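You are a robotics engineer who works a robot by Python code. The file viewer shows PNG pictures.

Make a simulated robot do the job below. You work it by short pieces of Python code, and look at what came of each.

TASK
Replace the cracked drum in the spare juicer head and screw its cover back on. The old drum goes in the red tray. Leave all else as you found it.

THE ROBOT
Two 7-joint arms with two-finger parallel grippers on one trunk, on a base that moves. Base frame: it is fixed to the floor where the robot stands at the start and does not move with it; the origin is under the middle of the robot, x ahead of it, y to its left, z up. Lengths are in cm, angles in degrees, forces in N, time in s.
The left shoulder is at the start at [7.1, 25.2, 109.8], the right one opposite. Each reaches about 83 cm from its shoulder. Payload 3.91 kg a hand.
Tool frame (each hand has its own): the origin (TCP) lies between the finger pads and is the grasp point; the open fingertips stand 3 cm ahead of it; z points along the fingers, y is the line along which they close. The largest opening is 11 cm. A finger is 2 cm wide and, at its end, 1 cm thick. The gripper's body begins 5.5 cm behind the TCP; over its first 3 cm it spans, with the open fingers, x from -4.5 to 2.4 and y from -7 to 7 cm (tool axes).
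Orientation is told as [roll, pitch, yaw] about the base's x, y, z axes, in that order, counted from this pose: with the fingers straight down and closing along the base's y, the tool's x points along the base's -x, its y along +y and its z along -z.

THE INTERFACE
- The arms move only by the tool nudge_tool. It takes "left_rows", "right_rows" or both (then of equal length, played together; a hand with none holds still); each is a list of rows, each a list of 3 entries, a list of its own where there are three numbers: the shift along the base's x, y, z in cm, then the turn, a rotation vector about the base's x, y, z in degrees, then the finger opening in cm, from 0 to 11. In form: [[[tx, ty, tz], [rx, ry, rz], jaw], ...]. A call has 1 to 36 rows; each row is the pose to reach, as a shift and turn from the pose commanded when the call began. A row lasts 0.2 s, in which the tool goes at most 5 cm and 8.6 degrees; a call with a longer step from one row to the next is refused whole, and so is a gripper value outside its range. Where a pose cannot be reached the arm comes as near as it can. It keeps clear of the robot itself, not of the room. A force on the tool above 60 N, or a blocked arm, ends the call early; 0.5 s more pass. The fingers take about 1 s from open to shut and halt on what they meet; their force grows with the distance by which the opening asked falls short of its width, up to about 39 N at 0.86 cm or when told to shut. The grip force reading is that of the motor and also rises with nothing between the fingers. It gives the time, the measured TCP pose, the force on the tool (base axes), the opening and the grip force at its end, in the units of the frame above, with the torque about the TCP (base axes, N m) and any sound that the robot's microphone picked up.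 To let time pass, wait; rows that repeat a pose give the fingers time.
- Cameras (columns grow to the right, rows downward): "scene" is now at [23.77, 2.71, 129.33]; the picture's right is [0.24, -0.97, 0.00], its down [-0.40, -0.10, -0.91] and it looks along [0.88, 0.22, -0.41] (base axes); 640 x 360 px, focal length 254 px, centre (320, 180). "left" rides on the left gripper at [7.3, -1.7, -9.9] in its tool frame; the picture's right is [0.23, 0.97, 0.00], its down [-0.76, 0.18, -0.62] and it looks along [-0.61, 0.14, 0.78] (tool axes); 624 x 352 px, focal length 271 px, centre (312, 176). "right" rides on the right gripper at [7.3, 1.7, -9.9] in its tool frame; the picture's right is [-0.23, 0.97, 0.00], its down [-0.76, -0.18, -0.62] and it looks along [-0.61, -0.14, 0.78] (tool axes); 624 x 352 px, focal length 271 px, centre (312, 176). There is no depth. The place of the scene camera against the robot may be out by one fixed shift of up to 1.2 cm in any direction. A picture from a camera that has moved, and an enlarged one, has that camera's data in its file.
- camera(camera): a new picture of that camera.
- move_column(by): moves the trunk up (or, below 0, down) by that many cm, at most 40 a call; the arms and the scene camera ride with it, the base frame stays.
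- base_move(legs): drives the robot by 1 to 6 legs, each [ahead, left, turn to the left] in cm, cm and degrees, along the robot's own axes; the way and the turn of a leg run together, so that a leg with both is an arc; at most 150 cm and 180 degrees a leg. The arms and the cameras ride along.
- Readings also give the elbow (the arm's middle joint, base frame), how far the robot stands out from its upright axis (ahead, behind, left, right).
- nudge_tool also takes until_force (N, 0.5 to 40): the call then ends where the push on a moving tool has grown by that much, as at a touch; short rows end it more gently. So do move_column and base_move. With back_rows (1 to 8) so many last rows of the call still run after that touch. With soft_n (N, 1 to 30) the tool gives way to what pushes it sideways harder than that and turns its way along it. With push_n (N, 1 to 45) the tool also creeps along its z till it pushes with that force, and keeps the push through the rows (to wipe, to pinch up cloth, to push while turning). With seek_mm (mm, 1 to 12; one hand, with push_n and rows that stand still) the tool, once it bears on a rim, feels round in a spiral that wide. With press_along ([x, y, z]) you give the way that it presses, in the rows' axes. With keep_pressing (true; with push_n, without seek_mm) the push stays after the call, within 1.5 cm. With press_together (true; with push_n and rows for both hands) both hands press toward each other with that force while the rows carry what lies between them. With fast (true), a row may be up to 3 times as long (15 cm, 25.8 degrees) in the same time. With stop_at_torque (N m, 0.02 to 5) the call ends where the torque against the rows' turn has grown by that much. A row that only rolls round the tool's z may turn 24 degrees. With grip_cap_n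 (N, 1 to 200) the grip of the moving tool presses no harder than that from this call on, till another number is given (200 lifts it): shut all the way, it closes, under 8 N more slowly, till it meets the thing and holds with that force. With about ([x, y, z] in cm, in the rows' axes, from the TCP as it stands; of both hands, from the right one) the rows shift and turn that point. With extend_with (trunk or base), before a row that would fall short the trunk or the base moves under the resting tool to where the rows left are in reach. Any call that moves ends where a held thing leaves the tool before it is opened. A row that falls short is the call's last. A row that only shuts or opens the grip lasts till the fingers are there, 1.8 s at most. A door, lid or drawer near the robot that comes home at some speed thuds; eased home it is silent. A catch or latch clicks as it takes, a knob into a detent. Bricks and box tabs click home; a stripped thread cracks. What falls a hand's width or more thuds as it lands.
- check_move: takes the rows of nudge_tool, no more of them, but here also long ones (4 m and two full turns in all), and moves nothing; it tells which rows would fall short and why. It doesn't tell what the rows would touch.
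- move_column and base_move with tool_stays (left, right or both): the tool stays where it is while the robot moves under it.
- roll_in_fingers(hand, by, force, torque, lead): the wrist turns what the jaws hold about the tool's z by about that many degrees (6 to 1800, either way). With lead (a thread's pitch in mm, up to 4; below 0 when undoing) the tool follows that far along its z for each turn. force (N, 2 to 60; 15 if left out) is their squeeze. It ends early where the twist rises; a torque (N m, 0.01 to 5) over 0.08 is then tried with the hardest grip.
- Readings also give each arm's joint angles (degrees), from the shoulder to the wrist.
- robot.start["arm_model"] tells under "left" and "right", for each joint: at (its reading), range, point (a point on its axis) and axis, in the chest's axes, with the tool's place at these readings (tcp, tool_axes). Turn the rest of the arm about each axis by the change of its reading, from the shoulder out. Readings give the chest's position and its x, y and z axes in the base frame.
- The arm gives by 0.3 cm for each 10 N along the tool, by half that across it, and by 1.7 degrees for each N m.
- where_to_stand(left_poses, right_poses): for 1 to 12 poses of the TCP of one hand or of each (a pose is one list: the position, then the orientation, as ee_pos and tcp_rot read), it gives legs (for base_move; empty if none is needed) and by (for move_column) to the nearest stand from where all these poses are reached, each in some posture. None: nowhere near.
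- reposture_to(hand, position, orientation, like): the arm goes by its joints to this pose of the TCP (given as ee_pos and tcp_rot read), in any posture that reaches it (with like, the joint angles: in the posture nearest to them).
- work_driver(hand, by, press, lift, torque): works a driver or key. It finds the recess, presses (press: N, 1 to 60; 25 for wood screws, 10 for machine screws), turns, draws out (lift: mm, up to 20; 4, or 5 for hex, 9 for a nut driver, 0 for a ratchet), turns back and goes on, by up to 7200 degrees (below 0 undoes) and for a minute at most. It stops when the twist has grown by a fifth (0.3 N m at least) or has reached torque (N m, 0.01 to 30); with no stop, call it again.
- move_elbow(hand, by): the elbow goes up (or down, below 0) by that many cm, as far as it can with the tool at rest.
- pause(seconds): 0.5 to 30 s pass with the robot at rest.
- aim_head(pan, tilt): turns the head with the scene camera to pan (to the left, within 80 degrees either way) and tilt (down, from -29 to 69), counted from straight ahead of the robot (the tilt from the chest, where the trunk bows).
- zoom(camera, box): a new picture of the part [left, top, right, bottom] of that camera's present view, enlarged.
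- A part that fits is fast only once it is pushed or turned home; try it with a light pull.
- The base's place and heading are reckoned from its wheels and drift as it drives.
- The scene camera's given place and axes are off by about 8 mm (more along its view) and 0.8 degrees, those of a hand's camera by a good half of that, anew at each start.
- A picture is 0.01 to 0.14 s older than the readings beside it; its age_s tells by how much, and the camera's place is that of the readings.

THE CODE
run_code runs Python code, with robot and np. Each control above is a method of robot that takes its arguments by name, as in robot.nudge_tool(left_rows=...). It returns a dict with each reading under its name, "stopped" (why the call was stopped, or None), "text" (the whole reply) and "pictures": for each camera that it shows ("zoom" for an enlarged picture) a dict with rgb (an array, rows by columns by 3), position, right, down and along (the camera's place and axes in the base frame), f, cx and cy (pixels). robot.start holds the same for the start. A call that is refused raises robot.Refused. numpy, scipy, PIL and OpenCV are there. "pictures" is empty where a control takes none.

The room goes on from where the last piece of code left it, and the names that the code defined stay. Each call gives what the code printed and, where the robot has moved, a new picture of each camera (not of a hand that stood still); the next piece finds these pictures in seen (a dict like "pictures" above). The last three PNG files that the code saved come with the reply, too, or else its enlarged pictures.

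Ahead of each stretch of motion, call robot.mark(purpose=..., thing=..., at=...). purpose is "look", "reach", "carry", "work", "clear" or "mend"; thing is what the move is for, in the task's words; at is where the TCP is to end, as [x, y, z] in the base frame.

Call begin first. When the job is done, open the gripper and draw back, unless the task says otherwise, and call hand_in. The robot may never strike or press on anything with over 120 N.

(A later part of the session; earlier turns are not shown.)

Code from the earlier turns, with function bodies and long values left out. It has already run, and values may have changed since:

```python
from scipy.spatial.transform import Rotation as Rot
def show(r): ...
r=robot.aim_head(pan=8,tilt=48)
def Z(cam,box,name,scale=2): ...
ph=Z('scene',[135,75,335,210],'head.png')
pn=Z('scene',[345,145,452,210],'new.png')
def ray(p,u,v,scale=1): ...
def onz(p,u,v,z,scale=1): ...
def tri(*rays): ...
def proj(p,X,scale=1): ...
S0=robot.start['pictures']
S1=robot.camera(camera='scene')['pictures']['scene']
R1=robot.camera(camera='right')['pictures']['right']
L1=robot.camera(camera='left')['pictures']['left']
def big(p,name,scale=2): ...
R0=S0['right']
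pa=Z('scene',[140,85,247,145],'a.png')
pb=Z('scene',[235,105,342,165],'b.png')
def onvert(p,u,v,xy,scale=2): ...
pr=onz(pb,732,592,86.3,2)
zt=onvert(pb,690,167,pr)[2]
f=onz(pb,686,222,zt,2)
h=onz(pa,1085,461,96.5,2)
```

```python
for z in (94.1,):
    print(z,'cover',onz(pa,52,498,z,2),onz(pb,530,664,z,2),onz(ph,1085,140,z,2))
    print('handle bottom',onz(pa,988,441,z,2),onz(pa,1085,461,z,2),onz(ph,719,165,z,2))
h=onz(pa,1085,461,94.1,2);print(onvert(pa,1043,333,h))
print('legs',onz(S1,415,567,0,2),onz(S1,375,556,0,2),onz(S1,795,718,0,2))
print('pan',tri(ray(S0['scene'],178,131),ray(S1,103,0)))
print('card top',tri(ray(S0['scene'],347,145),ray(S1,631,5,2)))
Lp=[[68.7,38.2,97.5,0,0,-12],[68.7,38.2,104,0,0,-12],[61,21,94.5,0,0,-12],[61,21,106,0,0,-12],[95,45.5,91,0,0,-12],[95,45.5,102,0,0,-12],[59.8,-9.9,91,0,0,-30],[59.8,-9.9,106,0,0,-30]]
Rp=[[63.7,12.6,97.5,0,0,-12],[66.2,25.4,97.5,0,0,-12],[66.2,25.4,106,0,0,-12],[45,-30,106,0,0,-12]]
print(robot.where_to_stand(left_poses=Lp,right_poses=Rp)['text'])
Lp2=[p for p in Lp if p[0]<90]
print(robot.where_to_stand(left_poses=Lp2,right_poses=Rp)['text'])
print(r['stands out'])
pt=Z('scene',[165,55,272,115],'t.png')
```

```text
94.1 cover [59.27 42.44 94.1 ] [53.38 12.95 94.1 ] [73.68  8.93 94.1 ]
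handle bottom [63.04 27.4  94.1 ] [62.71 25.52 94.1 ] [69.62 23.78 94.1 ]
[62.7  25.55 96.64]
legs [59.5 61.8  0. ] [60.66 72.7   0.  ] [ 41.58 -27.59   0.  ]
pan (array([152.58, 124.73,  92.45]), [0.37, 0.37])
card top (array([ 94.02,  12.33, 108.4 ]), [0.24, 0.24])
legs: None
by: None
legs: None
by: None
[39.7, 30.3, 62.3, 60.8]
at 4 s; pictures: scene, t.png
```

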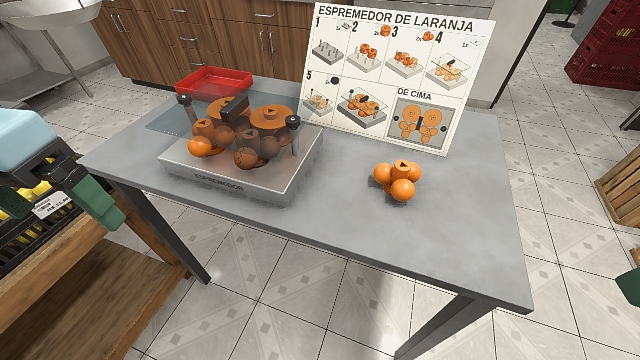

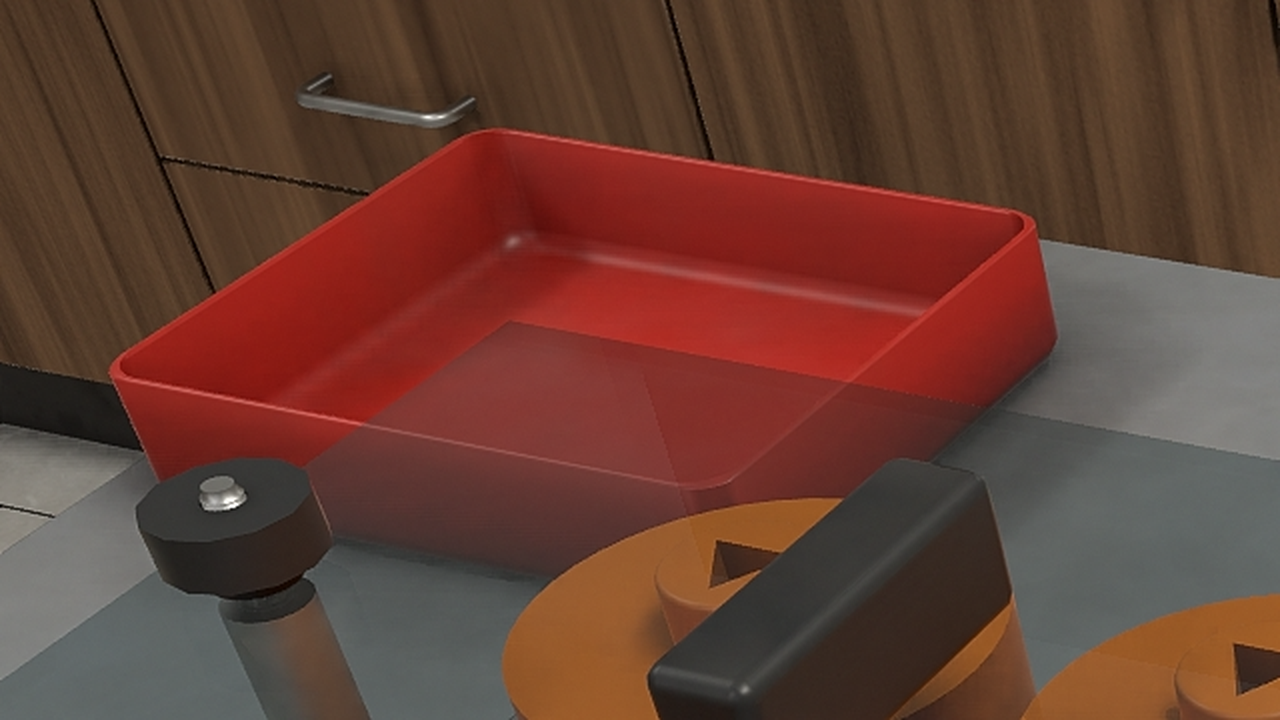

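```python
from scipy.optimize import least_squares
AM=robot.start['arm_model']
T0=np.diag([-1.,1,-1])
def Rtool(rpy): return Rot.from_euler('xyz',rpy,degrees=True).as_matrix()@T0
def fk(hand,q):
    m=AM[hand]; R=np.eye(3); t=np.zeros(3); pts=[]
    for i in range(7):
        a=np.array(m['axis'][i]);a/=np.linalg.norm(a);p=np.array(m['point'][i])
        pts.append(R@p+t)
        Ri=Rot.from_rotvec(a*np.radians(q[i]-m['at'][i])).as_matrix()
        t=R@(p-Ri@p)+t; R=R@Ri
    return R@np.array(m['tcp'])+t, R@np.array(m['tool_axes']).T, pts
CA=np.array(r['chest axes']).T; CP=np.array(r['chest position'])
p_,R_,pts=fk('right',r['right_joint angles']);print(CA@p_+CP,r['right_ee_pos'],'\n',CA@R_, CA@pts[5]+CP)
def ik(hand,pos,rpy,stand=(0,0,0),q0=None,dz=0):
    m=AM[hand];Rb=Rot.from_euler('z',stand[2],degrees=True).as_matrix()
    A=Rb@CA;P=Rb@(CP+[0,0,dz])+[stand[0],stand[1],0]
    pt=A.T@(np.array(pos)-P);Rt=A.T@Rtool(rpy)
    lo,hi=np.array(m['range']).T
    q0=np.clip(np.array(m['at'] if q0 is None else q0,float),lo+3.1,hi-3.1)
    def f(q):
        p,R,_=fk(hand,q);return np.r_[p-pt,Rot.from_matrix(R@Rt.T).as_rotvec()*30,(q-q0)*0.002]
    s=least_squares(f,q0,bounds=(lo+3,hi-3))
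    return s.x,np.linalg.norm(s.fun[:6]),A@fk(hand,s.x)[2][3]+P
for q in ([0,0,0,2,0,0,0],[0,0,0,20,0,0,0],[0,0,0,40,0,0,0]):
    _,_,pts=fk('left',q);print(np.linalg.norm(pts[5]-pts[1]))
U=np.array([.979,-.205]);V=np.array([.205,.979])
for (u,v,h) in [(14,22,-12),(17,25,-12),(20,28,-12)]:
    st=(*(u*U+v*V),h);print('stand',np.array(st))
    for P_ in Lp:
        q,e,el=ik('left',P_[:3],P_[3:],st);print(' L',P_,q.round(0),round(e,2),el.round(0))
    for P_ in Rp:
        q,e,el=ik('right',P_[:3],P_[3:],st,q0=r['right_joint angles']);print(' R',P_,q.round(0),round(e,2),el.round(0))
for l,rr in [([Lp[0],Lp[2],Lp[4],Lp[5]],Rp[:3]),([Lp[4]],None),([Lp[6]],None),([Lp[0],Lp[6]],None),([Lp[4],Lp[6]],None)]:
    kw=dict(left_poses=l)
    if rr: kw['right_poses']=rr
    print(robot.where_to_stand(**kw)['text'])
```

```text
[ 31.84 -26.79 108.95] [31.95, -26.81, 108.93] 
 [[-1.  0.  0.]
 [ 0.  1.  0.]
 [-0.  0. -1.]] [ 31.82 -26.8  127.95]
64.09222149080183
64.06806640744898
62.19530568383829
stand [ 18.22  18.67 -12.  ]
 L [68.7, 38.2, 97.5, 0, 0, -12] [-10. 130.  38. 116. 114. -70.  48.] 0.0 [ 52.  62. 126.]
 L [68.7, 38.2, 104, 0, 0, -12] [ -3. 131.  41. 112. 121. -78.  44.] 0.0 [ 50.  62. 128.]
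 L [61, 21, 94.5, 0, 0, -12] [-54. 144.  90. 121.  96. -90.  85.] 0.69 [ 62.  53. 113.]
 L [61, 21, 106, 0, 0, -12] [-36. 144.  90. 116. 113. -93.  81.] 1.27 [ 60.  53. 121.]
 L [95, 45.5, 91, 0, 0, -12] [-60. 144.  90.  42.  90. -88.   6.] 2.45 [ 62.  53. 110.]
 L [95, 45.5, 102, 0, 0, -12] [-50. 144.  90.  42.  91. -97.   6.] 3.3 [ 62.  53. 115.]
 L [59.8, -9.9, 91, 0, 0, -30] [-63. 144.  90. 122.  85. -64.  68.] 27.06 [ 62.  53. 109.]
 L [59.8, -9.9, 106, 0, 0, -30] [-41. 144.  90. 120. 107. -66.  66.] 27.42 [ 60.  53. 119.]
 R [63.7, 12.6, 97.5, 0, 0, -12] [128.   8. -88.  92. -82.  92. -95.] 0.0 [ 52. -16. 115.]
 R [66.2, 25.4, 97.5, 0, 0, -12] [130. -16. -91.  65. -80.  91. -99.] 0.0 [ 52.  -2. 115.]
 R [66.2, 25.4, 106, 0, 0, -12] [ 139.  -17.  -86.   59.  -73.   98. -102.] 0.0 [ 51.  -1. 120.]
 R [45, -30, 106, 0, 0, -12] [ 144.   84.  -87.  121.  -73.  112. -140.] 0.0 [ 19. -41. 113.]
stand [ 21.77  20.99 -12.  ]
 L [68.7, 38.2, 97.5, 0, 0, -12] [ -8. 132.  39. 123. 114. -68.  55.] 0.0 [ 55.  64. 127.]
 L [68.7, 38.2, 104, 0, 0, -12] [ -1. 132.  42. 119. 122. -76.  51.] 0.0 [ 53.  64. 129.]
 L [61, 21, 94.5, 0, 0, -12] [-53. 144.  90. 127.  96. -87.  91.] 2.88 [ 65.  55. 113.]
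 L [61, 21, 106, 0, 0, -12] [-34. 144.  90. 121. 116. -89.  86.] 3.24 [ 63.  56. 122.]
 L [95, 45.5, 91, 0, 0, -12] [-58. 144.  86.  47.  93. -89.  11.] 0.07 [ 66.  55. 110.]
 L [95, 45.5, 102, 0, 0, -12] [-49. 144.  90.  47.  92. -99.  11.] 0.94 [ 65.  55. 115.]
 L [59.8, -9.9, 91, 0, 0, -30] [-63. 144.  90. 125.  84. -63.  71.] 29.27 [ 66.  55. 108.]
 L [59.8, -9.9, 106, 0, 0, -30] [-40. 144.  90. 123. 107. -63.  69.] 29.54 [ 64.  55. 120.]
 R [63.7, 12.6, 97.5, 0, 0, -12] [128.  14. -87. 103. -81.  93. -90.] 0.0 [ 54. -17. 115.]
 R [66.2, 25.4, 97.5, 0, 0, -12] [130.  -9. -90.  80. -80.  91. -91.] 0.0 [ 56.  -4. 116.]
 R [66.2, 25.4, 106, 0, 0, -12] [139. -10. -85.  74. -72.  96. -94.] 0.0 [ 55.  -3. 121.]
 R [45, -30, 106, 0, 0, -12] [  73.   93.  -15.  122.  -72.  112. -146.] 0.02 [ 18. -38. 113.]
stand [ 25.32  23.31 -12.  ]
 L [68.7, 38.2, 97.5, 0, 0, -12] [ -7. 135.  41. 129. 115. -65.  62.] 0.0 [ 58.  65. 128.]
 L [68.7, 38.2, 104, 0, 0, -12] [  0. 134.  44. 125. 124. -73.  58.] 0.0 [ 56.  65. 130.]
 L [61, 21, 94.5, 0, 0, -12] [-53. 144.  90. 132.  97. -84.  96.] 5.33 [ 69.  57. 113.]
 L [61, 21, 106, 0, 0, -12] [-32. 144.  90. 126. 118. -84.  90.] 5.46 [ 66.  58. 123.]
 L [95, 45.5, 91, 0, 0, -12] [-40. 144.  50.  64. 118. -73.  18.] 0.0 [ 68.  58. 117.]
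 L [95, 45.5, 102, 0, 0, -12] [-34. 144.  59.  59. 115. -88.  17.] 0.0 [ 67.  58. 121.]
 L [59.8, -9.9, 91, 0, 0, -30] [-63. 144.  89. 127.  84. -61.  74.] 31.63 [ 69.  57. 108.]
 L [59.8, -9.9, 106, 0, 0, -30] [-39. 144.  90. 125. 108. -61.  72.] 31.81 [ 67.  58. 120.]
 R [63.7, 12.6, 97.5, 0, 0, -12] [128.  19. -86. 113. -81.  93. -86.] 0.0 [ 57. -17. 114.]
 R [66.2, 25.4, 97.5, 0, 0, -12] [130.  -3. -89.  92. -80.  90. -84.] 0.0 [ 60.  -5. 116.]
 R [66.2, 25.4, 106, 0, 0, -12] [139.  -4. -84.  87. -71.  95. -87.] 0.0 [ 58.  -4. 121.]
 R [45, -30, 106, 0, 0, -12] [ 106.  100.  -48.  123.  -72.  112. -153.] 0.0 [ 17. -35. 113.]
legs: [[30.0, 22.5, 0.0], [0.0, 0.0, -15.0]]
by: 0.0
legs: [[37.5, 15.0, 0.0]]
by: 0.0
legs: [[15.0, 0.0, 0.0]]
by: 0.0
legs: [[15.0, 0.0, 0.0]]
by: 0.0
legs: [[37.5, 7.5, 0.0], [0.0, 0.0, -15.0]]
by: 0.0
at 4 s; pictures: scene
```

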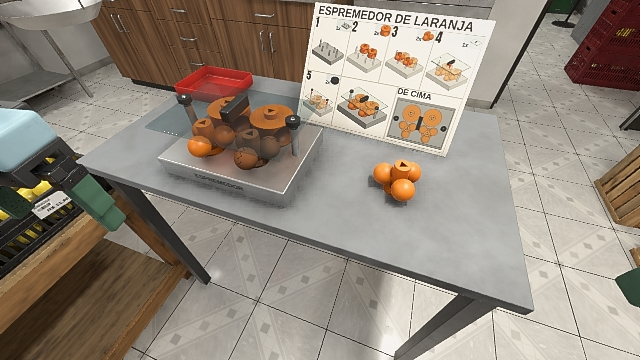

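```python
qLn=[130,40,-80,110,80,-90,85]
for qq in ([130,40,-80,110,80,-90,85],[130,40,80,110,80,90,85],[130,40,80,110,-100,-90,-95],[130,40,80,110,100,-90,85],[130,40,-80,110,-80,90,-85],[130,40,-80,110,100,-90,95]):
    p_,R_,pts=fk('left',qq);print(qq,CA@p_+CP,(CA@R_)[:,2],(CA@R_)[:,0],CA@pts[3]+CP)
```

```text
[130, 40, -80, 110, 80, -90, 85] [ 54.16  15.48 105.47] [ 0.44 -0.07 -0.9 ] [-0.87 -0.28 -0.4 ] [ 33.95  44.32 115.13]
[130, 40, 80, 110, 80, 90, 85] [ 4.44 66.1  96.25] [-0.02 -0.02 -1.  ] [-0.56 -0.83  0.03] [ 30.22  48.84 114.47]
[130, 40, 80, 110, -100, -90, -95] [ 4.44 66.1  96.26] [-0.02 -0.02 -1.  ] [-0.56 -0.83  0.03] [ 30.22  48.84 114.47]
[130, 40, 80, 110, 100, -90, 85] [  2.12  61.12 133.27] [-0.15 -0.28  0.95] [-0.39 -0.87 -0.32] [ 30.22  48.84 114.47]
[130, 40, -80, 110, -80, 90, -85] [ 48.14  13.19 104.  ] [ 0.12 -0.19 -0.97] [-0.92 -0.4  -0.03] [ 33.95  44.32 115.13]
[130, 40, -80, 110, 100, -90, 95] [ 48.14  13.19 104.01] [ 0.12 -0.19 -0.97] [-0.92 -0.4  -0.03] [ 33.95  44.32 115.13]
at 4 s; pictures: none, as the robot has not moved
```

```python
qLn=[130,40,-80,110,100,-90,95]
for (u,v,h) in [(18,25,-12),(20,25,-12),(20,23,-6),(20,21,0)]:
    st=(*(u*U+v*V),h);print('stand',np.array(st))
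    for P_ in Lp:
        q,e,el=ik('left',P_[:3],P_[3:],st,q0=qLn);print(' L',P_,q.round(0),round(e,2),el.round(0))
    for P_ in Rp:
        q,e,el=ik('right',P_[:3],P_[3:],st,q0=r['right_joint angles']);print(' R',P_,q.round(0),round(e,2),el.round(0))
b=onz(pt,1056,350,82,2);print('tray',b,onvert(pt,1035,216,b))
zt=onvert(pt,1035,216,b)[2]
print([onz(pt,u,v,zt,2) for u,v in [(100,375),(483,125),(1048,211),(720,492)]])
```

```text
stand [ 22.75  20.78 -12.  ]
 L [68.7, 38.2, 97.5, 0, 0, -12] [126.  61. -84. 125.  99. -97.  65.] 0.0 [ 59.  67. 112.]
 L [68.7, 38.2, 104, 0, 0, -12] [ 131.   59.  -79.  121.  106. -105.   65.] 0.0 [ 59.  66. 114.]
 L [61, 21, 94.5, 0, 0, -12] [125.  30. -88. 125.  96. -91.  96.] 0.0 [ 67.  51. 113.]
 L [61, 21, 106, 0, 0, -12] [136.  28. -79. 119. 112. -99.  93.] 0.0 [ 66.  51. 119.]
 L [95, 45.5, 91, 0, 0, -12] [120.  39. -91.  52.  91. -90.  14.] 0.0 [ 66.  56. 110.]
 L [95, 45.5, 102, 0, 0, -12] [ 130.   36.  -89.   47.   92. -101.   11.] 0.0 [ 66.  55. 115.]
 L [59.8, -9.9, 91, 0, 0, -30] [120. -20. -90.  67.  90. -88.  69.] 2.41 [ 62.  24. 110.]
 L [59.8, -9.9, 106, 0, 0, -30] [143. -20. -90.  61. 113. -90.  64.] 2.94 [ 59.  24. 122.]
 R [63.7, 12.6, 97.5, 0, 0, -12] [128.  14. -87. 105. -81.  93. -88.] 0.0 [ 55. -17. 115.]
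 R [66.2, 25.4, 97.5, 0, 0, -12] [130.  -9. -89.  82. -80.  90. -89.] 0.0 [ 57.  -4. 116.]
 R [66.2, 25.4, 106, 0, 0, -12] [139. -10. -85.  76. -72.  96. -92.] 0.0 [ 56.  -3. 121.]
 R [45, -30, 106, 0, 0, -12] [  89.   94.  -31.  124.  -71.  112. -146.] 0.01 [ 18. -38. 113.]
stand [ 24.7   20.38 -12.  ]
 L [68.7, 38.2, 97.5, 0, 0, -12] [126.  63. -84. 129. 100. -97.  67.] 0.0 [ 60.  67. 112.]
 L [68.7, 38.2, 104, 0, 0, -12] [ 132.   61.  -78.  125.  108. -105.   68.] 0.0 [ 61.  67. 114.]
 L [61, 21, 94.5, 0, 0, -12] [125.  29. -88. 129.  96. -91.  99.] 0.0 [ 69.  51. 113.]
 L [61, 21, 106, 0, 0, -12] [137.  28. -78. 122. 113. -98.  97.] 0.0 [ 68.  50. 119.]
 L [95, 45.5, 91, 0, 0, -12] [120.  43. -91.  61.  90. -90.  18.] 0.0 [ 67.  58. 110.]
 L [95, 45.5, 102, 0, 0, -12] [ 130.   41.  -88.   56.   92. -101.   16.] 0.0 [ 67.  57. 115.]
 L [59.8, -9.9, 91, 0, 0, -30] [120. -20. -90.  70.  90. -88.  72.] 2.2 [ 63.  23. 110.]
 L [59.8, -9.9, 106, 0, 0, -30] [144. -20. -90.  64. 114. -90.  67.] 2.61 [ 61.  24. 122.]
 R [63.7, 12.6, 97.5, 0, 0, -12] [128.  14. -87. 109. -81.  92. -85.] 0.0 [ 57. -18. 115.]
 R [66.2, 25.4, 97.5, 0, 0, -12] [131.  -9. -89.  86. -79.  90. -86.] 0.0 [ 59.  -5. 116.]
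 R [66.2, 25.4, 106, 0, 0, -12] [140.  -9. -84.  80. -71.  95. -89.] 0.0 [ 58.  -4. 121.]
 R [45, -30, 106, 0, 0, -12] [ 104.   97.  -44.  127.  -69.  112. -146.] 0.0 [ 18. -38. 113.]
stand [24.29 18.42 -6.  ]
 L [68.7, 38.2, 97.5, 0, 0, -12] [126.  57. -84. 123.  99. -97.  62.] 0.0 [ 57.  67. 112.]
 L [68.7, 38.2, 104, 0, 0, -12] [ 131.   55.  -79.  120.  106. -104.   62.] 0.0 [ 58.  66. 115.]
 L [61, 21, 94.5, 0, 0, -12] [125.  26. -88. 125.  96. -91.  93.] 0.0 [ 66.  51. 113.]
 L [61, 21, 106, 0, 0, -12] [136.  25. -78. 119. 112. -99.  91.] 0.0 [ 65.  51. 119.]
 L [95, 45.5, 91, 0, 0, -12] [120.  31. -91.  47.  91. -90.  10.] 0.0 [ 65.  54. 110.]
 L [95, 45.5, 102, 0, 0, -12] [ 130.   28.  -89.   41.   92. -100.    7.] 0.0 [ 65.  52. 115.]
 L [59.8, -9.9, 91, 0, 0, -30] [120. -20. -90.  74.  90. -86.  70.] 3.88 [ 63.  25. 110.]
 L [59.8, -9.9, 106, 0, 0, -30] [146. -20. -90.  68. 116. -87.  65.] 4.1 [ 60.  26. 123.]
 R [63.7, 12.6, 97.5, 0, 0, -12] [128.  18. -87. 112. -81.  92. -79.] 0.0 [ 60. -18. 115.]
 R [66.2, 25.4, 97.5, 0, 0, -12] [130.  -5. -89.  88. -80.  90. -81.] 0.0 [ 62.  -5. 116.]
 R [66.2, 25.4, 106, 0, 0, -12] [139.  -5. -85.  83. -71.  96. -84.] 0.0 [ 60.  -5. 121.]
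 R [45, -30, 106, 0, 0, -12] [ 114.  107.  -53.  132.  -66.  112. -144.] 0.0 [ 18. -39. 112.]
stand [23.88 16.46  0.  ]
 L [68.7, 38.2, 97.5, 0, 0, -12] [126.  50. -85. 117.  98. -97.  56.] 0.0 [ 54.  65. 112.]
 L [68.7, 38.2, 104, 0, 0, -12] [ 131.   48.  -79.  114.  104. -104.   56.] 0.0 [ 55.  65. 115.]
 L [61, 21, 94.5, 0, 0, -12] [125.  23. -88. 121.  96. -91.  87.] 0.0 [ 63.  52. 113.]
 L [61, 21, 106, 0, 0, -12] [135.  22. -78. 115. 111. -99.  85.] 0.0 [ 62.  51. 119.]
 L [95, 45.5, 91, 0, 0, -12] [120.  12. -90.  18.  90. -90.  -6.] 0.02 [ 64.  46. 110.]
 L [95, 45.5, 102, 0, 0, -12] [130.   9. -90.  11.  90. -99. -10.] 0.72 [ 64.  44. 116.]
 L [59.8, -9.9, 91, 0, 0, -30] [120. -20. -90.  78.  90. -84.  68.] 5.5 [ 61.  27. 110.]
 L [59.8, -9.9, 106, 0, 0, -30] [148. -20. -90.  72. 117. -83.  62.] 5.54 [ 58.  27. 124.]
 R [63.7, 12.6, 97.5, 0, 0, -12] [128.  22. -86. 115. -80.  93. -74.] 0.0 [ 63. -18. 115.]
 R [66.2, 25.4, 97.5, 0, 0, -12] [130.  -1. -89.  90. -80.  91. -77.] 0.0 [ 64.  -5. 116.]
 R [66.2, 25.4, 106, 0, 0, -12] [139.  -1. -85.  85. -71.  96. -80.] 0.0 [ 62.  -5. 121.]
 R [45, -30, 106, 0, 0, -12] [ 117.  116.  -53.  136.  -63.  112. -142.] 0.0 [ 19. -40. 112.]
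tray [101.67  35.82  82.  ] [101.74  35.66  85.92]
[array([89.67, 56.87, 85.92]), array([105.1 ,  53.5 ,  85.92]), array([102.09,  35.39,  85.92]), array([86.33, 38.64, 85.92])]
at 4 s; pictures: none, as the robot has not moved
```

```python
def tolocal(P,st):
    Rb=Rot.from_euler('z',-st[2],degrees=True).as_matrix()
    x=Rb@(np.array(P[:3])-[st[0],st[1],0])+[0.06,-0.15,0]
    return [*map(float,x),P[3],P[4],float(P[5]-st[2])]
for (u,v,h) in [(20,21,-12),(20,23,-12),(20,25,-12),(22,22,-12),(20,19,-12)]:
    st=(*(u*U+v*V),h);print('stand',u,v,np.array(st))
    print(' L',[robot.where_to_stand(left_poses=[tolocal(P,st)])['legs'] for P in Lp])
    print(' R',[robot.where_to_stand(right_poses=[tolocal(P,st)])['legs'] for P in Rp])
    rows=[[list(np.array(tolocal(P,st)[:3])-r['right_ee_pos']),[0,0,0],11] for P in (Rp[0],Rp[1],Rp[2],Rp[3])]
    print(robot.check_move(right_rows=rows)['text'])
    for P_ in Lp[4:]:
        q,e,el=ik('left',P_[:3],P_[3:],st,q0=qLn);print(' L',P_,q.round(0),round(e,2),el.round(0))
    for P_ in Rp[1:3]:
        q,e,el=ik('right',P_[:3],P_[3:],st,q0=r['right_joint angles']);print(' R',P_,q.round(0),round(e,2),el.round(0))
```

```text
stand 20 21 [ 23.88  16.46 -12.  ]
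 L [[], [], [], [], [[7.5, 7.5, 0.0]], [[7.5, 7.5, 0.0]], [[0.0, -7.5, 0.0]], [[0.0, -7.5, 0.0]]]
 R [[], [[0.0, 7.5, 0.0]], [[0.0, 7.5, 0.0]], []]
right hand would fall short: row 2, 3 (row 2: the arm would meet the robot's body; short by 1.8 cm and 0.0 degrees; another posture of the arm reaches the last pose; with extend_with the robot looks for a place from which the rows are in reach)
 L [95, 45.5, 91, 0, 0, -12] [120.  45. -91.  56.  90. -90.  12.] 0.0 [ 66.  55. 110.]
 L [95, 45.5, 102, 0, 0, -12] [ 131.   42.  -89.   51.   91. -101.   10.] 0.0 [ 66.  54. 115.]
 L [59.8, -9.9, 91, 0, 0, -30] [122. -17. -92.  73.  93. -88.  73.] 0.0 [ 64.  21. 111.]
 L [59.8, -9.9, 106, 0, 0, -30] [ 137.  -19.  -81.   66.  103. -100.   69.] 0.0 [ 62.  20. 119.]
 R [66.2, 25.4, 97.5, 0, 0, -12] [131. -16. -90.  76. -79.  90. -88.] 0.0 [ 58.  -4. 116.]
 R [66.2, 25.4, 106, 0, 0, -12] [141. -17. -85.  70. -71.  96. -91.] 0.0 [ 56.  -4. 121.]
stand 20 23 [ 24.29  18.42 -12.  ]
 L [[], [], [], [], [[7.5, 0.0, 0.0]], [[7.5, 7.5, 0.0]], [[0.0, -7.5, 0.0]], [[7.5, -7.5, 0.0]]]
 R [[], [[0.0, 7.5, 0.0]], [[0.0, 7.5, 0.0]], []]
right hand would fall short: row 3 (row 3: the arm would meet the robot's body; short by 5.3 cm and 0.0 degrees; another posture of the arm reaches the last pose; with extend_with the robot looks for a place from which the rows are in reach)
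 L [95, 45.5, 91, 0, 0, -12] [120.  44. -91.  59.  90. -90.  15.] 0.0 [ 66.  57. 110.]
 L [95, 45.5, 102, 0, 0, -12] [ 131.   41.  -89.   54.   92. -101.   13.] 0.0 [ 66.  55. 115.]
 L [59.8, -9.9, 91, 0, 0, -30] [120. -20. -90.  70.  90. -89.  72.] 0.52 [ 63.  21. 110.]
 L [59.8, -9.9, 106, 0, 0, -30] [144. -20. -90.  64. 114. -92.  66.] 0.95 [ 60.  22. 122.]
 R [66.2, 25.4, 97.5, 0, 0, -12] [131. -12. -89.  81. -79.  90. -87.] 0.0 [ 59.  -5. 116.]
 R [66.2, 25.4, 106, 0, 0, -12] [140. -13. -85.  76. -71.  95. -90.] 0.0 [ 57.  -4. 121.]
stand 20 25 [ 24.7   20.38 -12.  ]
 L [[], [], [], [], [[7.5, 0.0, 0.0]], [[7.5, 7.5, 0.0]], [[7.5, -7.5, 0.0]], [[0.0, -15.0, 0.0]]]
 R [[], [], [[0.0, 7.5, 0.0]], []]
every row is in reach
 L [95, 45.5, 91, 0, 0, -12] [120.  43. -91.  61.  90. -90.  18.] 0.0 [ 67.  58. 110.]
 L [95, 45.5, 102, 0, 0, -12] [ 130.   41.  -88.   56.   92. -101.   16.] 0.0 [ 67.  57. 115.]
 L [59.8, -9.9, 91, 0, 0, -30] [120. -20. -90.  70.  90. -88.  72.] 2.2 [ 63.  23. 110.]
 L [59.8, -9.9, 106, 0, 0, -30] [144. -20. -90.  64. 114. -90.  67.] 2.61 [ 61.  24. 122.]
 R [66.2, 25.4, 97.5, 0, 0, -12] [131.  -9. -89.  86. -79.  90. -86.] 0.0 [ 59.  -5. 116.]
 R [66.2, 25.4, 106, 0, 0, -12] [140.  -9. -84.  80. -71.  95. -89.] 0.0 [ 58.  -4. 121.]
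stand 22 22 [ 26.05  17.03 -12.  ]
 L [[], [], [], [], [[7.5, 0.0, 0.0]], [[7.5, 0.0, 0.0]], [[0.0, -7.5, 0.0]], [[0.0, -7.5, 0.0]]]
 R [[], [], [[0.0, 7.5, 0.0]], []]
right hand would fall short: row 2, 3 (row 2: the arm would meet the robot's body; short by 0.8 cm and 0.0 degrees; another posture of the arm reaches the last pose; with extend_with the robot looks for a place from which the rows are in reach)
 L [95, 45.5, 91, 0, 0, -12] [120.  49. -91.  66.  90. -90.  17.] 0.0 [ 67.  58. 110.]
 L [95, 45.5, 102, 0, 0, -12] [ 131.   46.  -88.   61.   92. -102.   15.] 0.0 [ 67.  57. 115.]
 L [59.8, -9.9, 91, 0, 0, -30] [122. -19. -92.  75.  93. -88.  76.] 0.0 [ 65.  20. 111.]
 L [59.8, -9.9, 106, 0, 0, -30] [139. -20. -83.  67. 107. -97.  72.] 0.0 [ 63.  20. 120.]
 R [66.2, 25.4, 97.5, 0, 0, -12] [132. -14. -89.  82. -79.  89. -84.] 0.0 [ 60.  -5. 116.]
 R [66.2, 25.4, 106, 0, 0, -12] [141. -14. -84.  77. -70.  95. -87.] 0.0 [ 59.  -4. 121.]
stand 20 19 [ 23.47  14.5  -12.  ]
 L [[], [], [], [], [[7.5, 7.5, 0.0]], [[7.5, 7.5, 0.0]], [[0.0, -7.5, 0.0]], [[0.0, -7.5, 0.0]]]
 R [[], [[0.0, 7.5, 0.0]], [[0.0, 7.5, 0.0]], []]
right hand would fall short: row 2, 3, 4 (row 2: the arm would meet the robot's body; short by 3.8 cm and 0.0 degrees; another posture of the arm reaches the last pose; with extend_with the robot looks for a place from which the rows are in reach)
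 L [95, 45.5, 91, 0, 0, -12] [120.  45. -91.  53.  90. -90.   8.] 0.0 [ 65.  53. 110.]
 L [95, 45.5, 102, 0, 0, -12] [ 131.   42.  -89.   48.   91. -101.    6.] 0.0 [ 65.  52. 115.]
 L [59.8, -9.9, 91, 0, 0, -30] [122. -14. -92.  79.  92. -88.  74.] 0.0 [ 64.  21. 111.]
 L [59.8, -9.9, 106, 0, 0, -30] [ 136.  -15.  -81.   71.  104. -100.   71.] 0.0 [ 63.  20. 119.]
 R [66.2, 25.4, 97.5, 0, 0, -12] [132. -20. -90.  71. -78.  90. -90.] 0.0 [ 57.  -4. 116.]
 R [66.2, 25.4, 106, 0, 0, -12] [145. -20. -90.  65. -65.  92. -94.] 0.16 [ 55.  -3. 123.]
at 4 s; pictures: scene
```

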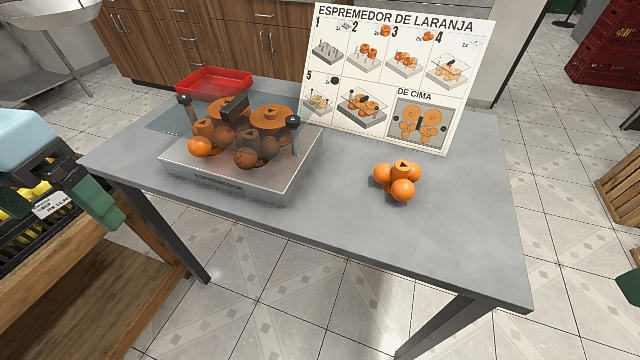

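```python
def uv(X): return np.array([X[:2]@U,X[:2]@V,*X[2:]])
x,e=tri(ray(S1,105,408,2),ray(L1,1022,370,2));print('label',x,uv(x),e)
def W(u,v,z): return [*map(float,u*U+v*V),z]
Lp=[[68.7,38.2,97.5,0,0,-12],[66.2,25.4,97.5,0,0,-12],[66.2,25.4,104,0,0,-12],[61,21,94.5,0,0,-12],[61,21,106,0,0,-12],[95,45.5,91,0,0,-12],[95,45.5,100,0,0,-12],W(56,67,86)+[0,0,78],W(56,67,86)+[0,0,-102],W(74,60,85.3)+[0,0,-12]]
Rp=[[63.7,12.6,97.5,0,0,-12],[61,21,94.5,0,0,-12],[61,21,106,0,0,-12],[59.8,-9.9,91,0,0,-12],W(54,15,85.3)+[0,0,-12]]
for (u,v,h) in [(20,31,-12),(21,31,-12),(22,31,-12)]:
    st=(*(u*U+v*V),h);print('stand',u,v,np.array(st))
    print(' L',[robot.where_to_stand(left_poses=[tolocal(P,st)])['legs'] for P in Lp])
    print(' R',[robot.where_to_stand(right_poses=[tolocal(P,st)])['legs'] for P in Rp])
st=(*(21*U+31*V),-12)
for P_ in Lp:
    q,e,el=ik('left',P_[:3],P_[3:],st,q0=qLn);print(' L',np.array(P_),q.round(0),round(e,2),el.round(0))
for P_ in Rp:
    q,e,el=ik('right',P_[:3],P_[3:],st,q0=r['right_joint angles']);print(' R',np.array(P_),q.round(0),round(e,2),el.round(0))
```

```text
label [53.68 79.68 69.45] [36.21 89.01 69.45] [0.53, 0.53]
stand 20 31 [ 25.93  26.25 -12.  ]
 L [[], [], [], [], [], [[7.5, 0.0, 0.0]], [[7.5, 0.0, 0.0]], [], [], []]
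 R [[], [], [], [], []]
stand 21 31 [ 26.91  26.04 -12.  ]
 L [[], [], [], [], [], [[7.5, 0.0, 0.0]], [[7.5, 0.0, 0.0]], [], [], []]
 R [[], [], [], [], []]
stand 22 31 [ 27.89  25.84 -12.  ]
 L [[], [], [], [], [], [[7.5, 0.0, 0.0]], [[7.5, 0.0, 0.0]], [], [], []]
 R [[], [], [], [], []]
 L [ 68.7  38.2  97.5   0.    0.  -12. ] [127.  53. -84. 131. 100. -96.  79.] 0.0 [ 66.  69. 113.]
 L [ 66.2  25.4  97.5   0.    0.  -12. ] [128.  28. -86. 121. 100. -93.  94.] 0.0 [ 72.  56. 114.]
 L [ 66.2  25.4 104.    0.    0.  -12. ] [134.  27. -81. 117. 108. -98.  92.] 0.0 [ 71.  55. 118.]
 L [ 61.   21.   94.5   0.    0.  -12. ] [126.  18. -88. 123.  97. -90. 105.] 0.0 [ 72.  50. 113.]
 L [ 61  21 106   0   0 -12] [138.  18. -79. 117. 113. -97. 102.] 0.0 [ 71.  50. 120.]
 L [ 95.   45.5  91.    0.    0.  -12. ] [121.  41. -91.  69.  91. -90.  28.] 0.0 [ 70.  63. 110.]
 L [ 95.   45.5 100.    0.    0.  -12. ] [128.  40. -88.  67.  93. -99.  27.] 0.0 [ 70.  62. 114.]
 L [68.56 54.11 86.    0.    0.   78.  ] [114.  84. -94. 135.  82. -83. 141.] 0.0 [ 52.  80. 109.]
 L [  68.56   54.11   86.      0.      0.   -102.  ] [116.  84. -96. 135.  83. -83. -39.] 0.0 [ 52.  80. 109.]
 L [ 84.75  43.57  85.3    0.     0.   -12.  ] [116.  52. -94.  99.  86. -83.  47.] 0.0 [ 67.  68. 108.]
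 R [ 63.7  12.6  97.5   0.    0.  -12. ] [127.  24. -85. 119. -80.  93. -85.] 0.0 [ 57. -17. 114.]
 R [ 61.   21.   94.5   0.    0.  -12. ] [126.  10. -88. 117. -84.  90. -74.] 0.0 [ 60. -10. 113.]
 R [ 61  21 106   0   0 -12] [140.  10. -82. 110. -67.  94. -78.] 0.0 [ 58. -10. 122.]
 R [ 59.8  -9.9  91.    0.    0.  -12. ] [ 118.   66.  -88.  130.  -90.   91. -117.] 0.0 [ 38. -32. 110.]
 R [ 55.94   3.62  85.3    0.     0.   -12.  ] [ 110.   45.  -92.  139. -102.   89.  -86.] 0.0 [ 49. -26. 105.]
at 4 s; pictures: scene
```

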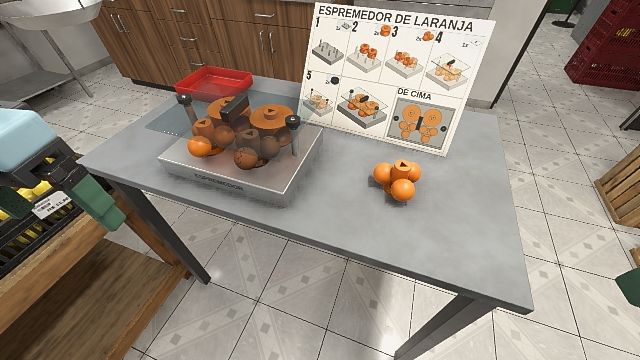

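```python
for u in (18,20,21,22,23):
    st=(*(u*U+31*V),-12)
    rows=[]
    for P in (Lp[6],Lp[5]):
        t=np.array(tolocal(P,st)[:3]);t[1]*=-1
        rows.append([list(t-r['right_ee_pos']),[0,0,0],11])
    print(u,t,robot.check_move(right_rows=rows)['text'])
```

```text
18 [ 65.61 -33.05  91.  ] every row is in reach
20 [ 63.61 -33.04  91.  ] every row is in reach
21 [ 62.61 -33.04  91.  ] every row is in reach
22 [ 61.61 -33.03  91.  ] every row is in reach
23 [ 60.61 -33.03  91.  ] every row is in reach
at 4 s; pictures: scene
```

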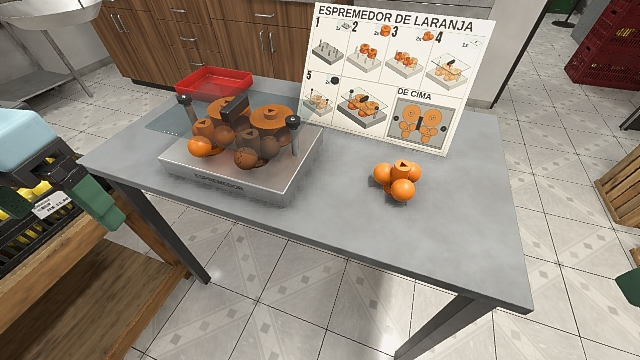

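```python
q,e,el=ik('left',[36,31,107],[0,0,0],(0,0,0),q0=[130,70,-80,130,105,-100,65]);print(q,e,el)
robot.mark(purpose='reach',thing='juicer head',at=[66,49,107])
r=robot.reposture_to(hand='left',position=[36,31,107],orientation=[0,0,0],like=[float(a) for a in q]);show(r)
if r['stopped'] is None:
    r=robot.base_move(legs=[[21.4,28.6,-11.8]]);show(r)
    r=robot.aim_head(pan=15,tilt=56);show(r)
```

```text
[ 136.79   69.37  -75.92  127.75  114.02 -109.25   63.26] 0.00015801233889557078 [ 20.68  55.31 114.72]
{'stopped': None, 'time_s': 8.7, 'left_ee_pos': [36.03, 30.99, 107.04], 'left_tcp_rot': [-0.2, 0.0, 0.1], 'left_contact_force': [0.2, -0.2, 0.0], 'left_ft_torque': [0.01, 0.02, 0.0], 'left_finger_gap': 11.0, 'left_grasp_force': 0.1, 'left_joint angles': [133.6, 69.2, -72.1, 127.8, 113.9, -110.4, 63.9], 'left_elbow': [21.13, 55.38, 113.84], 'right_ee_pos': [31.95, -26.81, 108.92], 'right_tcp_rot': [0.0, 0.0, 0.1], 'right_contact_force': [0.0, 0.1, 0.8], 'right_ft_torque': [-0.01, 0.01, -0.01], 'right_finger_gap': 10.99, 'right_grasp_force': 0.0, 'right_joint angles': [139.5, 64.3, -71.3, 133.9, -57.2, 108.8, -103.4], 'right_elbow': [22.51, -53.93, 116.22], 'trunk travel left (down, up)': [-36.2, 15.2], 'robot x, y, heading': [0.06, -0.15, -0.1], 'chest position': [5.33, -0.02, 110.87], 'head pan, tilt': [8.0, 47.9]}
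{'stopped': None, 'time_s': 11.9, 'left_ee_pos': [65.12, 48.89, 107.03], 'left_tcp_rot': [-0.2, 0.0, -11.3], 'left_contact_force': [-0.4, 0.4, -1.1], 'left_ft_torque': [0.03, -0.02, 0.01], 'left_finger_gap': 11.0, 'left_grasp_force': 0.0, 'left_joint angles': [133.5, 69.2, -72.1, 127.7, 113.9, -110.4, 63.9], 'left_elbow': [55.47, 75.71, 113.97], 'right_ee_pos': [49.47, -6.85, 108.87], 'right_tcp_rot': [-0.1, 0.0, -11.5], 'right_contact_force': [-0.1, 0.7, 0.3], 'right_ft_torque': [0.0, -0.02, 0.0], 'right_finger_gap': 10.99, 'right_grasp_force': 0.1, 'right_joint angles': [139.5, 64.3, -71.3, 133.8, -57.3, 108.8, -103.4], 'right_elbow': [35.16, -31.88, 116.36], 'trunk travel left (down, up)': [-36.2, 15.2], 'robot x, y, heading': [23.52, 25.72, -11.6], 'chest position': [28.89, 24.68, 110.85], 'head pan, tilt': [8.0, 47.9]}
{'stopped': None, 'time_s': 13.0, 'left_ee_pos': [65.32, 48.96, 106.84], 'left_tcp_rot': [-0.2, 0.0, -11.3], 'left_contact_force': [0.3, 0.0, 0.5], 'left_ft_torque': [-0.01, -0.02, 0.0], 'left_finger_gap': 11.0, 'left_grasp_force': 0.2, 'left_joint angles': [133.5, 69.2, -72.1, 127.8, 113.9, -110.4, 63.9], 'left_elbow': [55.47, 75.71, 113.97], 'right_ee_pos': [49.49, -6.7, 108.86], 'right_tcp_rot': [-0.1, 0.0, -11.5], 'right_contact_force': [0.0, -0.4, 0.0], 'right_ft_torque': [0.01, 0.01, 0.0], 'right_finger_gap': 10.99, 'right_grasp_force': 0.0, 'right_joint angles': [139.5, 64.3, -71.3, 133.8, -57.3, 108.8, -103.4], 'right_elbow': [35.02, -31.54, 116.51], 'trunk travel left (down, up)': [-36.2, 15.2], 'robot x, y, heading': [23.55, 25.74, -11.6], 'chest position': [28.99, 24.78, 110.7], 'head pan, tilt': [15.0, 56.0]}
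at 13 s; pictures: scene, right, left
```

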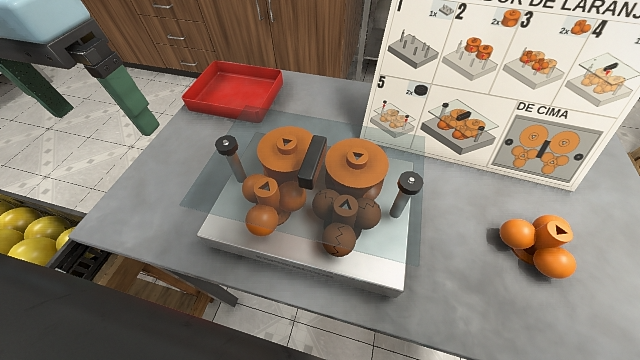

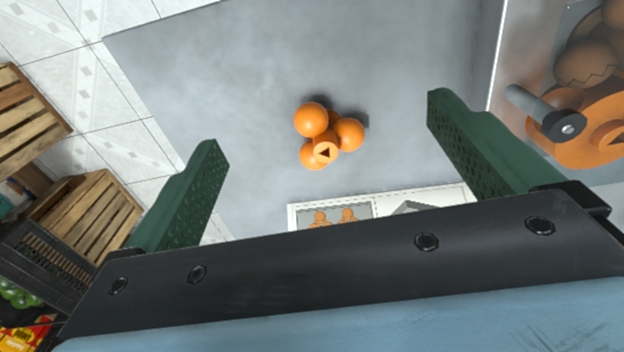

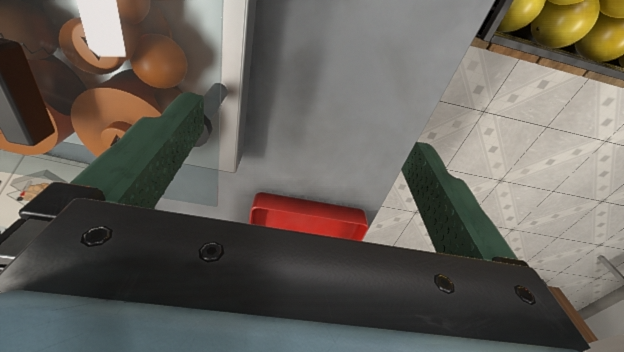

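```python
def ZC(cam,u,v,name,mag=6):
    W_,H_=(640,360) if cam=='scene' else (624,352)
    w,h=W_/mag/2,H_/mag/2
    u=min(max(u,w),W_-w);v=min(max(v,h),H_-h)
    return Z(cam,[float(u-w),float(v-h),float(u+w),float(v+h)],name)
r2=r
S2=seen['scene'];R2=seen['right'];L2=seen['left']
s2a=ZC('scene',258,165,'a.png',4.5)
s2b=ZC('scene',375,183,'b.png',4.5)
s2c=ZC('scene',540,246,'c.png',4.5)
print({a:b for a,b in S2.items() if a!='rgb'})
print({a:b for a,b in s2a.items() if a!='rgb'})
```

```text
{'position': array([ 44.59,  23.71, 123.76]), 'right': array([ 0.06, -1.  ,  0.  ]), 'down': array([-0.83, -0.05, -0.56]), 'along': array([ 0.56,  0.03, -0.83]), 'f': 253.9, 'cx': 320.0, 'cy': 180.0, 'age_s': 0.135}
{'position': array([ 44.59,  23.71, 123.76]), 'right': array([ 0.06, -1.  ,  0.  ]), 'down': array([-0.83, -0.05, -0.56]), 'along': array([ 0.56,  0.03, -0.83]), 'f': 1142.6, 'cx': 599.0, 'cy': 247.5, 'age_s': 0.135}
at 13 s; pictures: a.png, b.png, c.png
```

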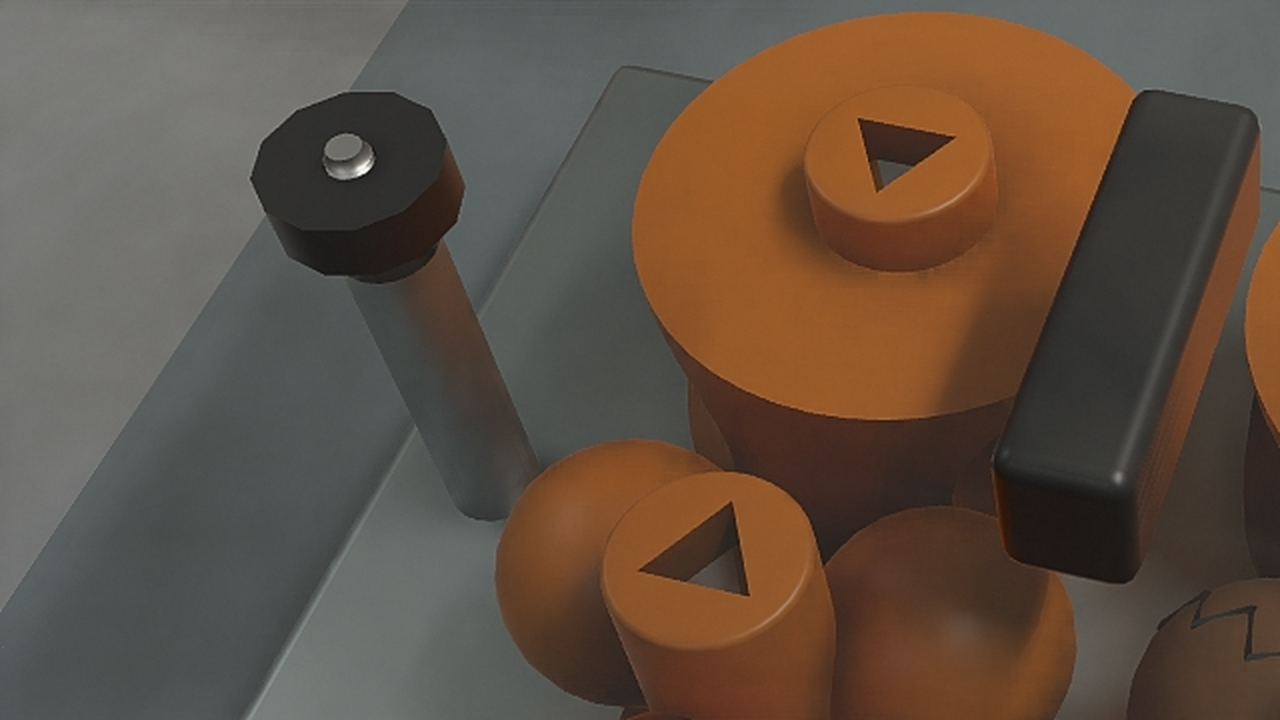

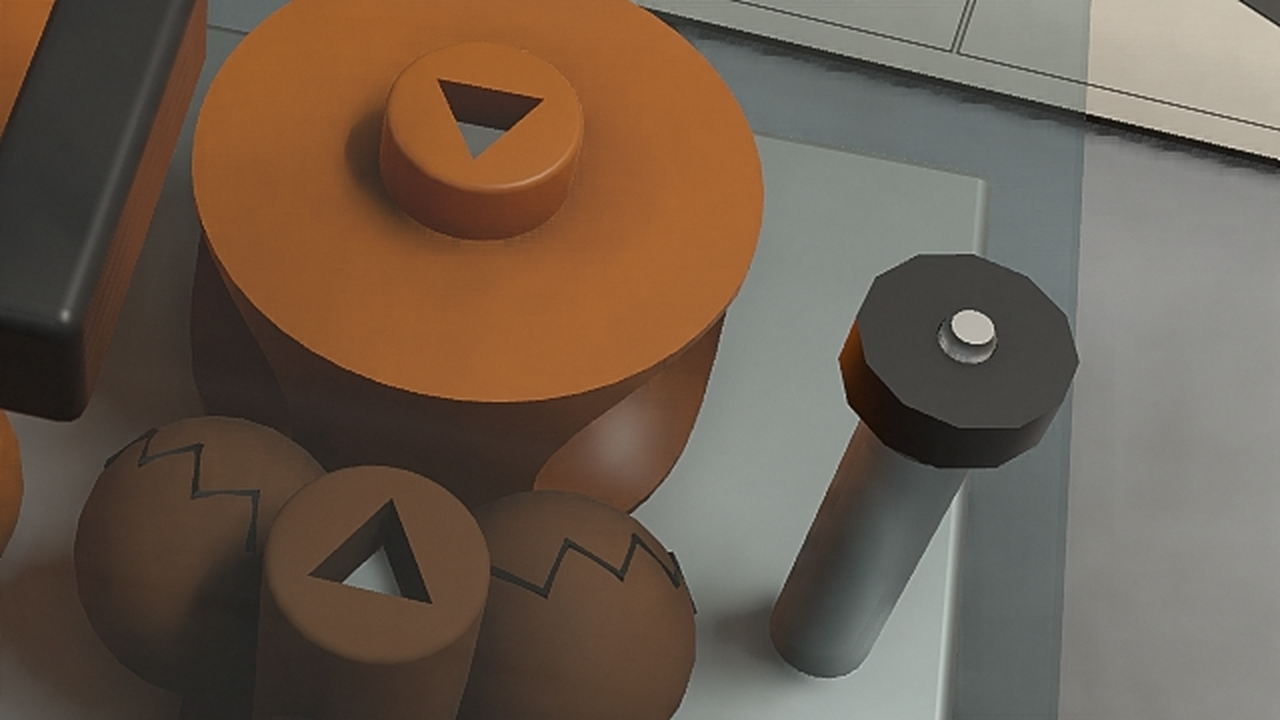

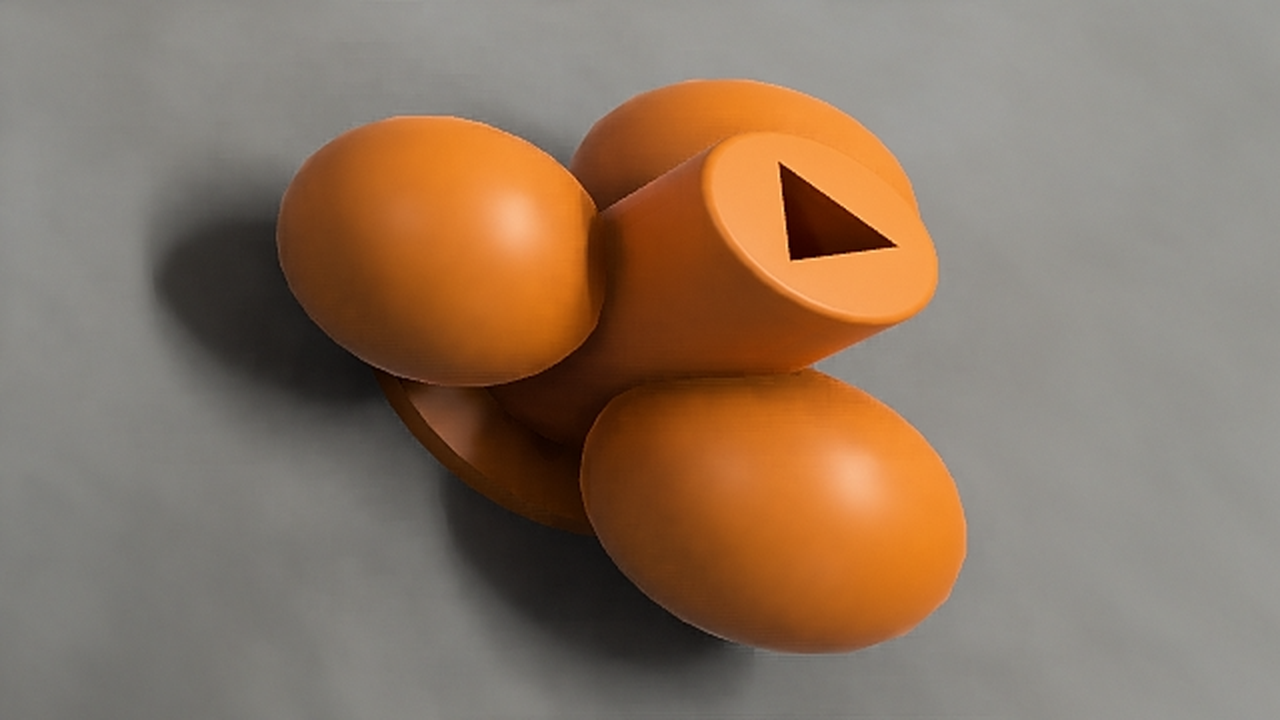

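```python
r2a=ZC('right',560,120,'a.png',4.5)
r2b=ZC('right',328,135,'b.png',4.5)
l2a=ZC('left',135,90,'c.png',2)
```

```text
at 13 s; pictures: a.png, b.png, c.png
```

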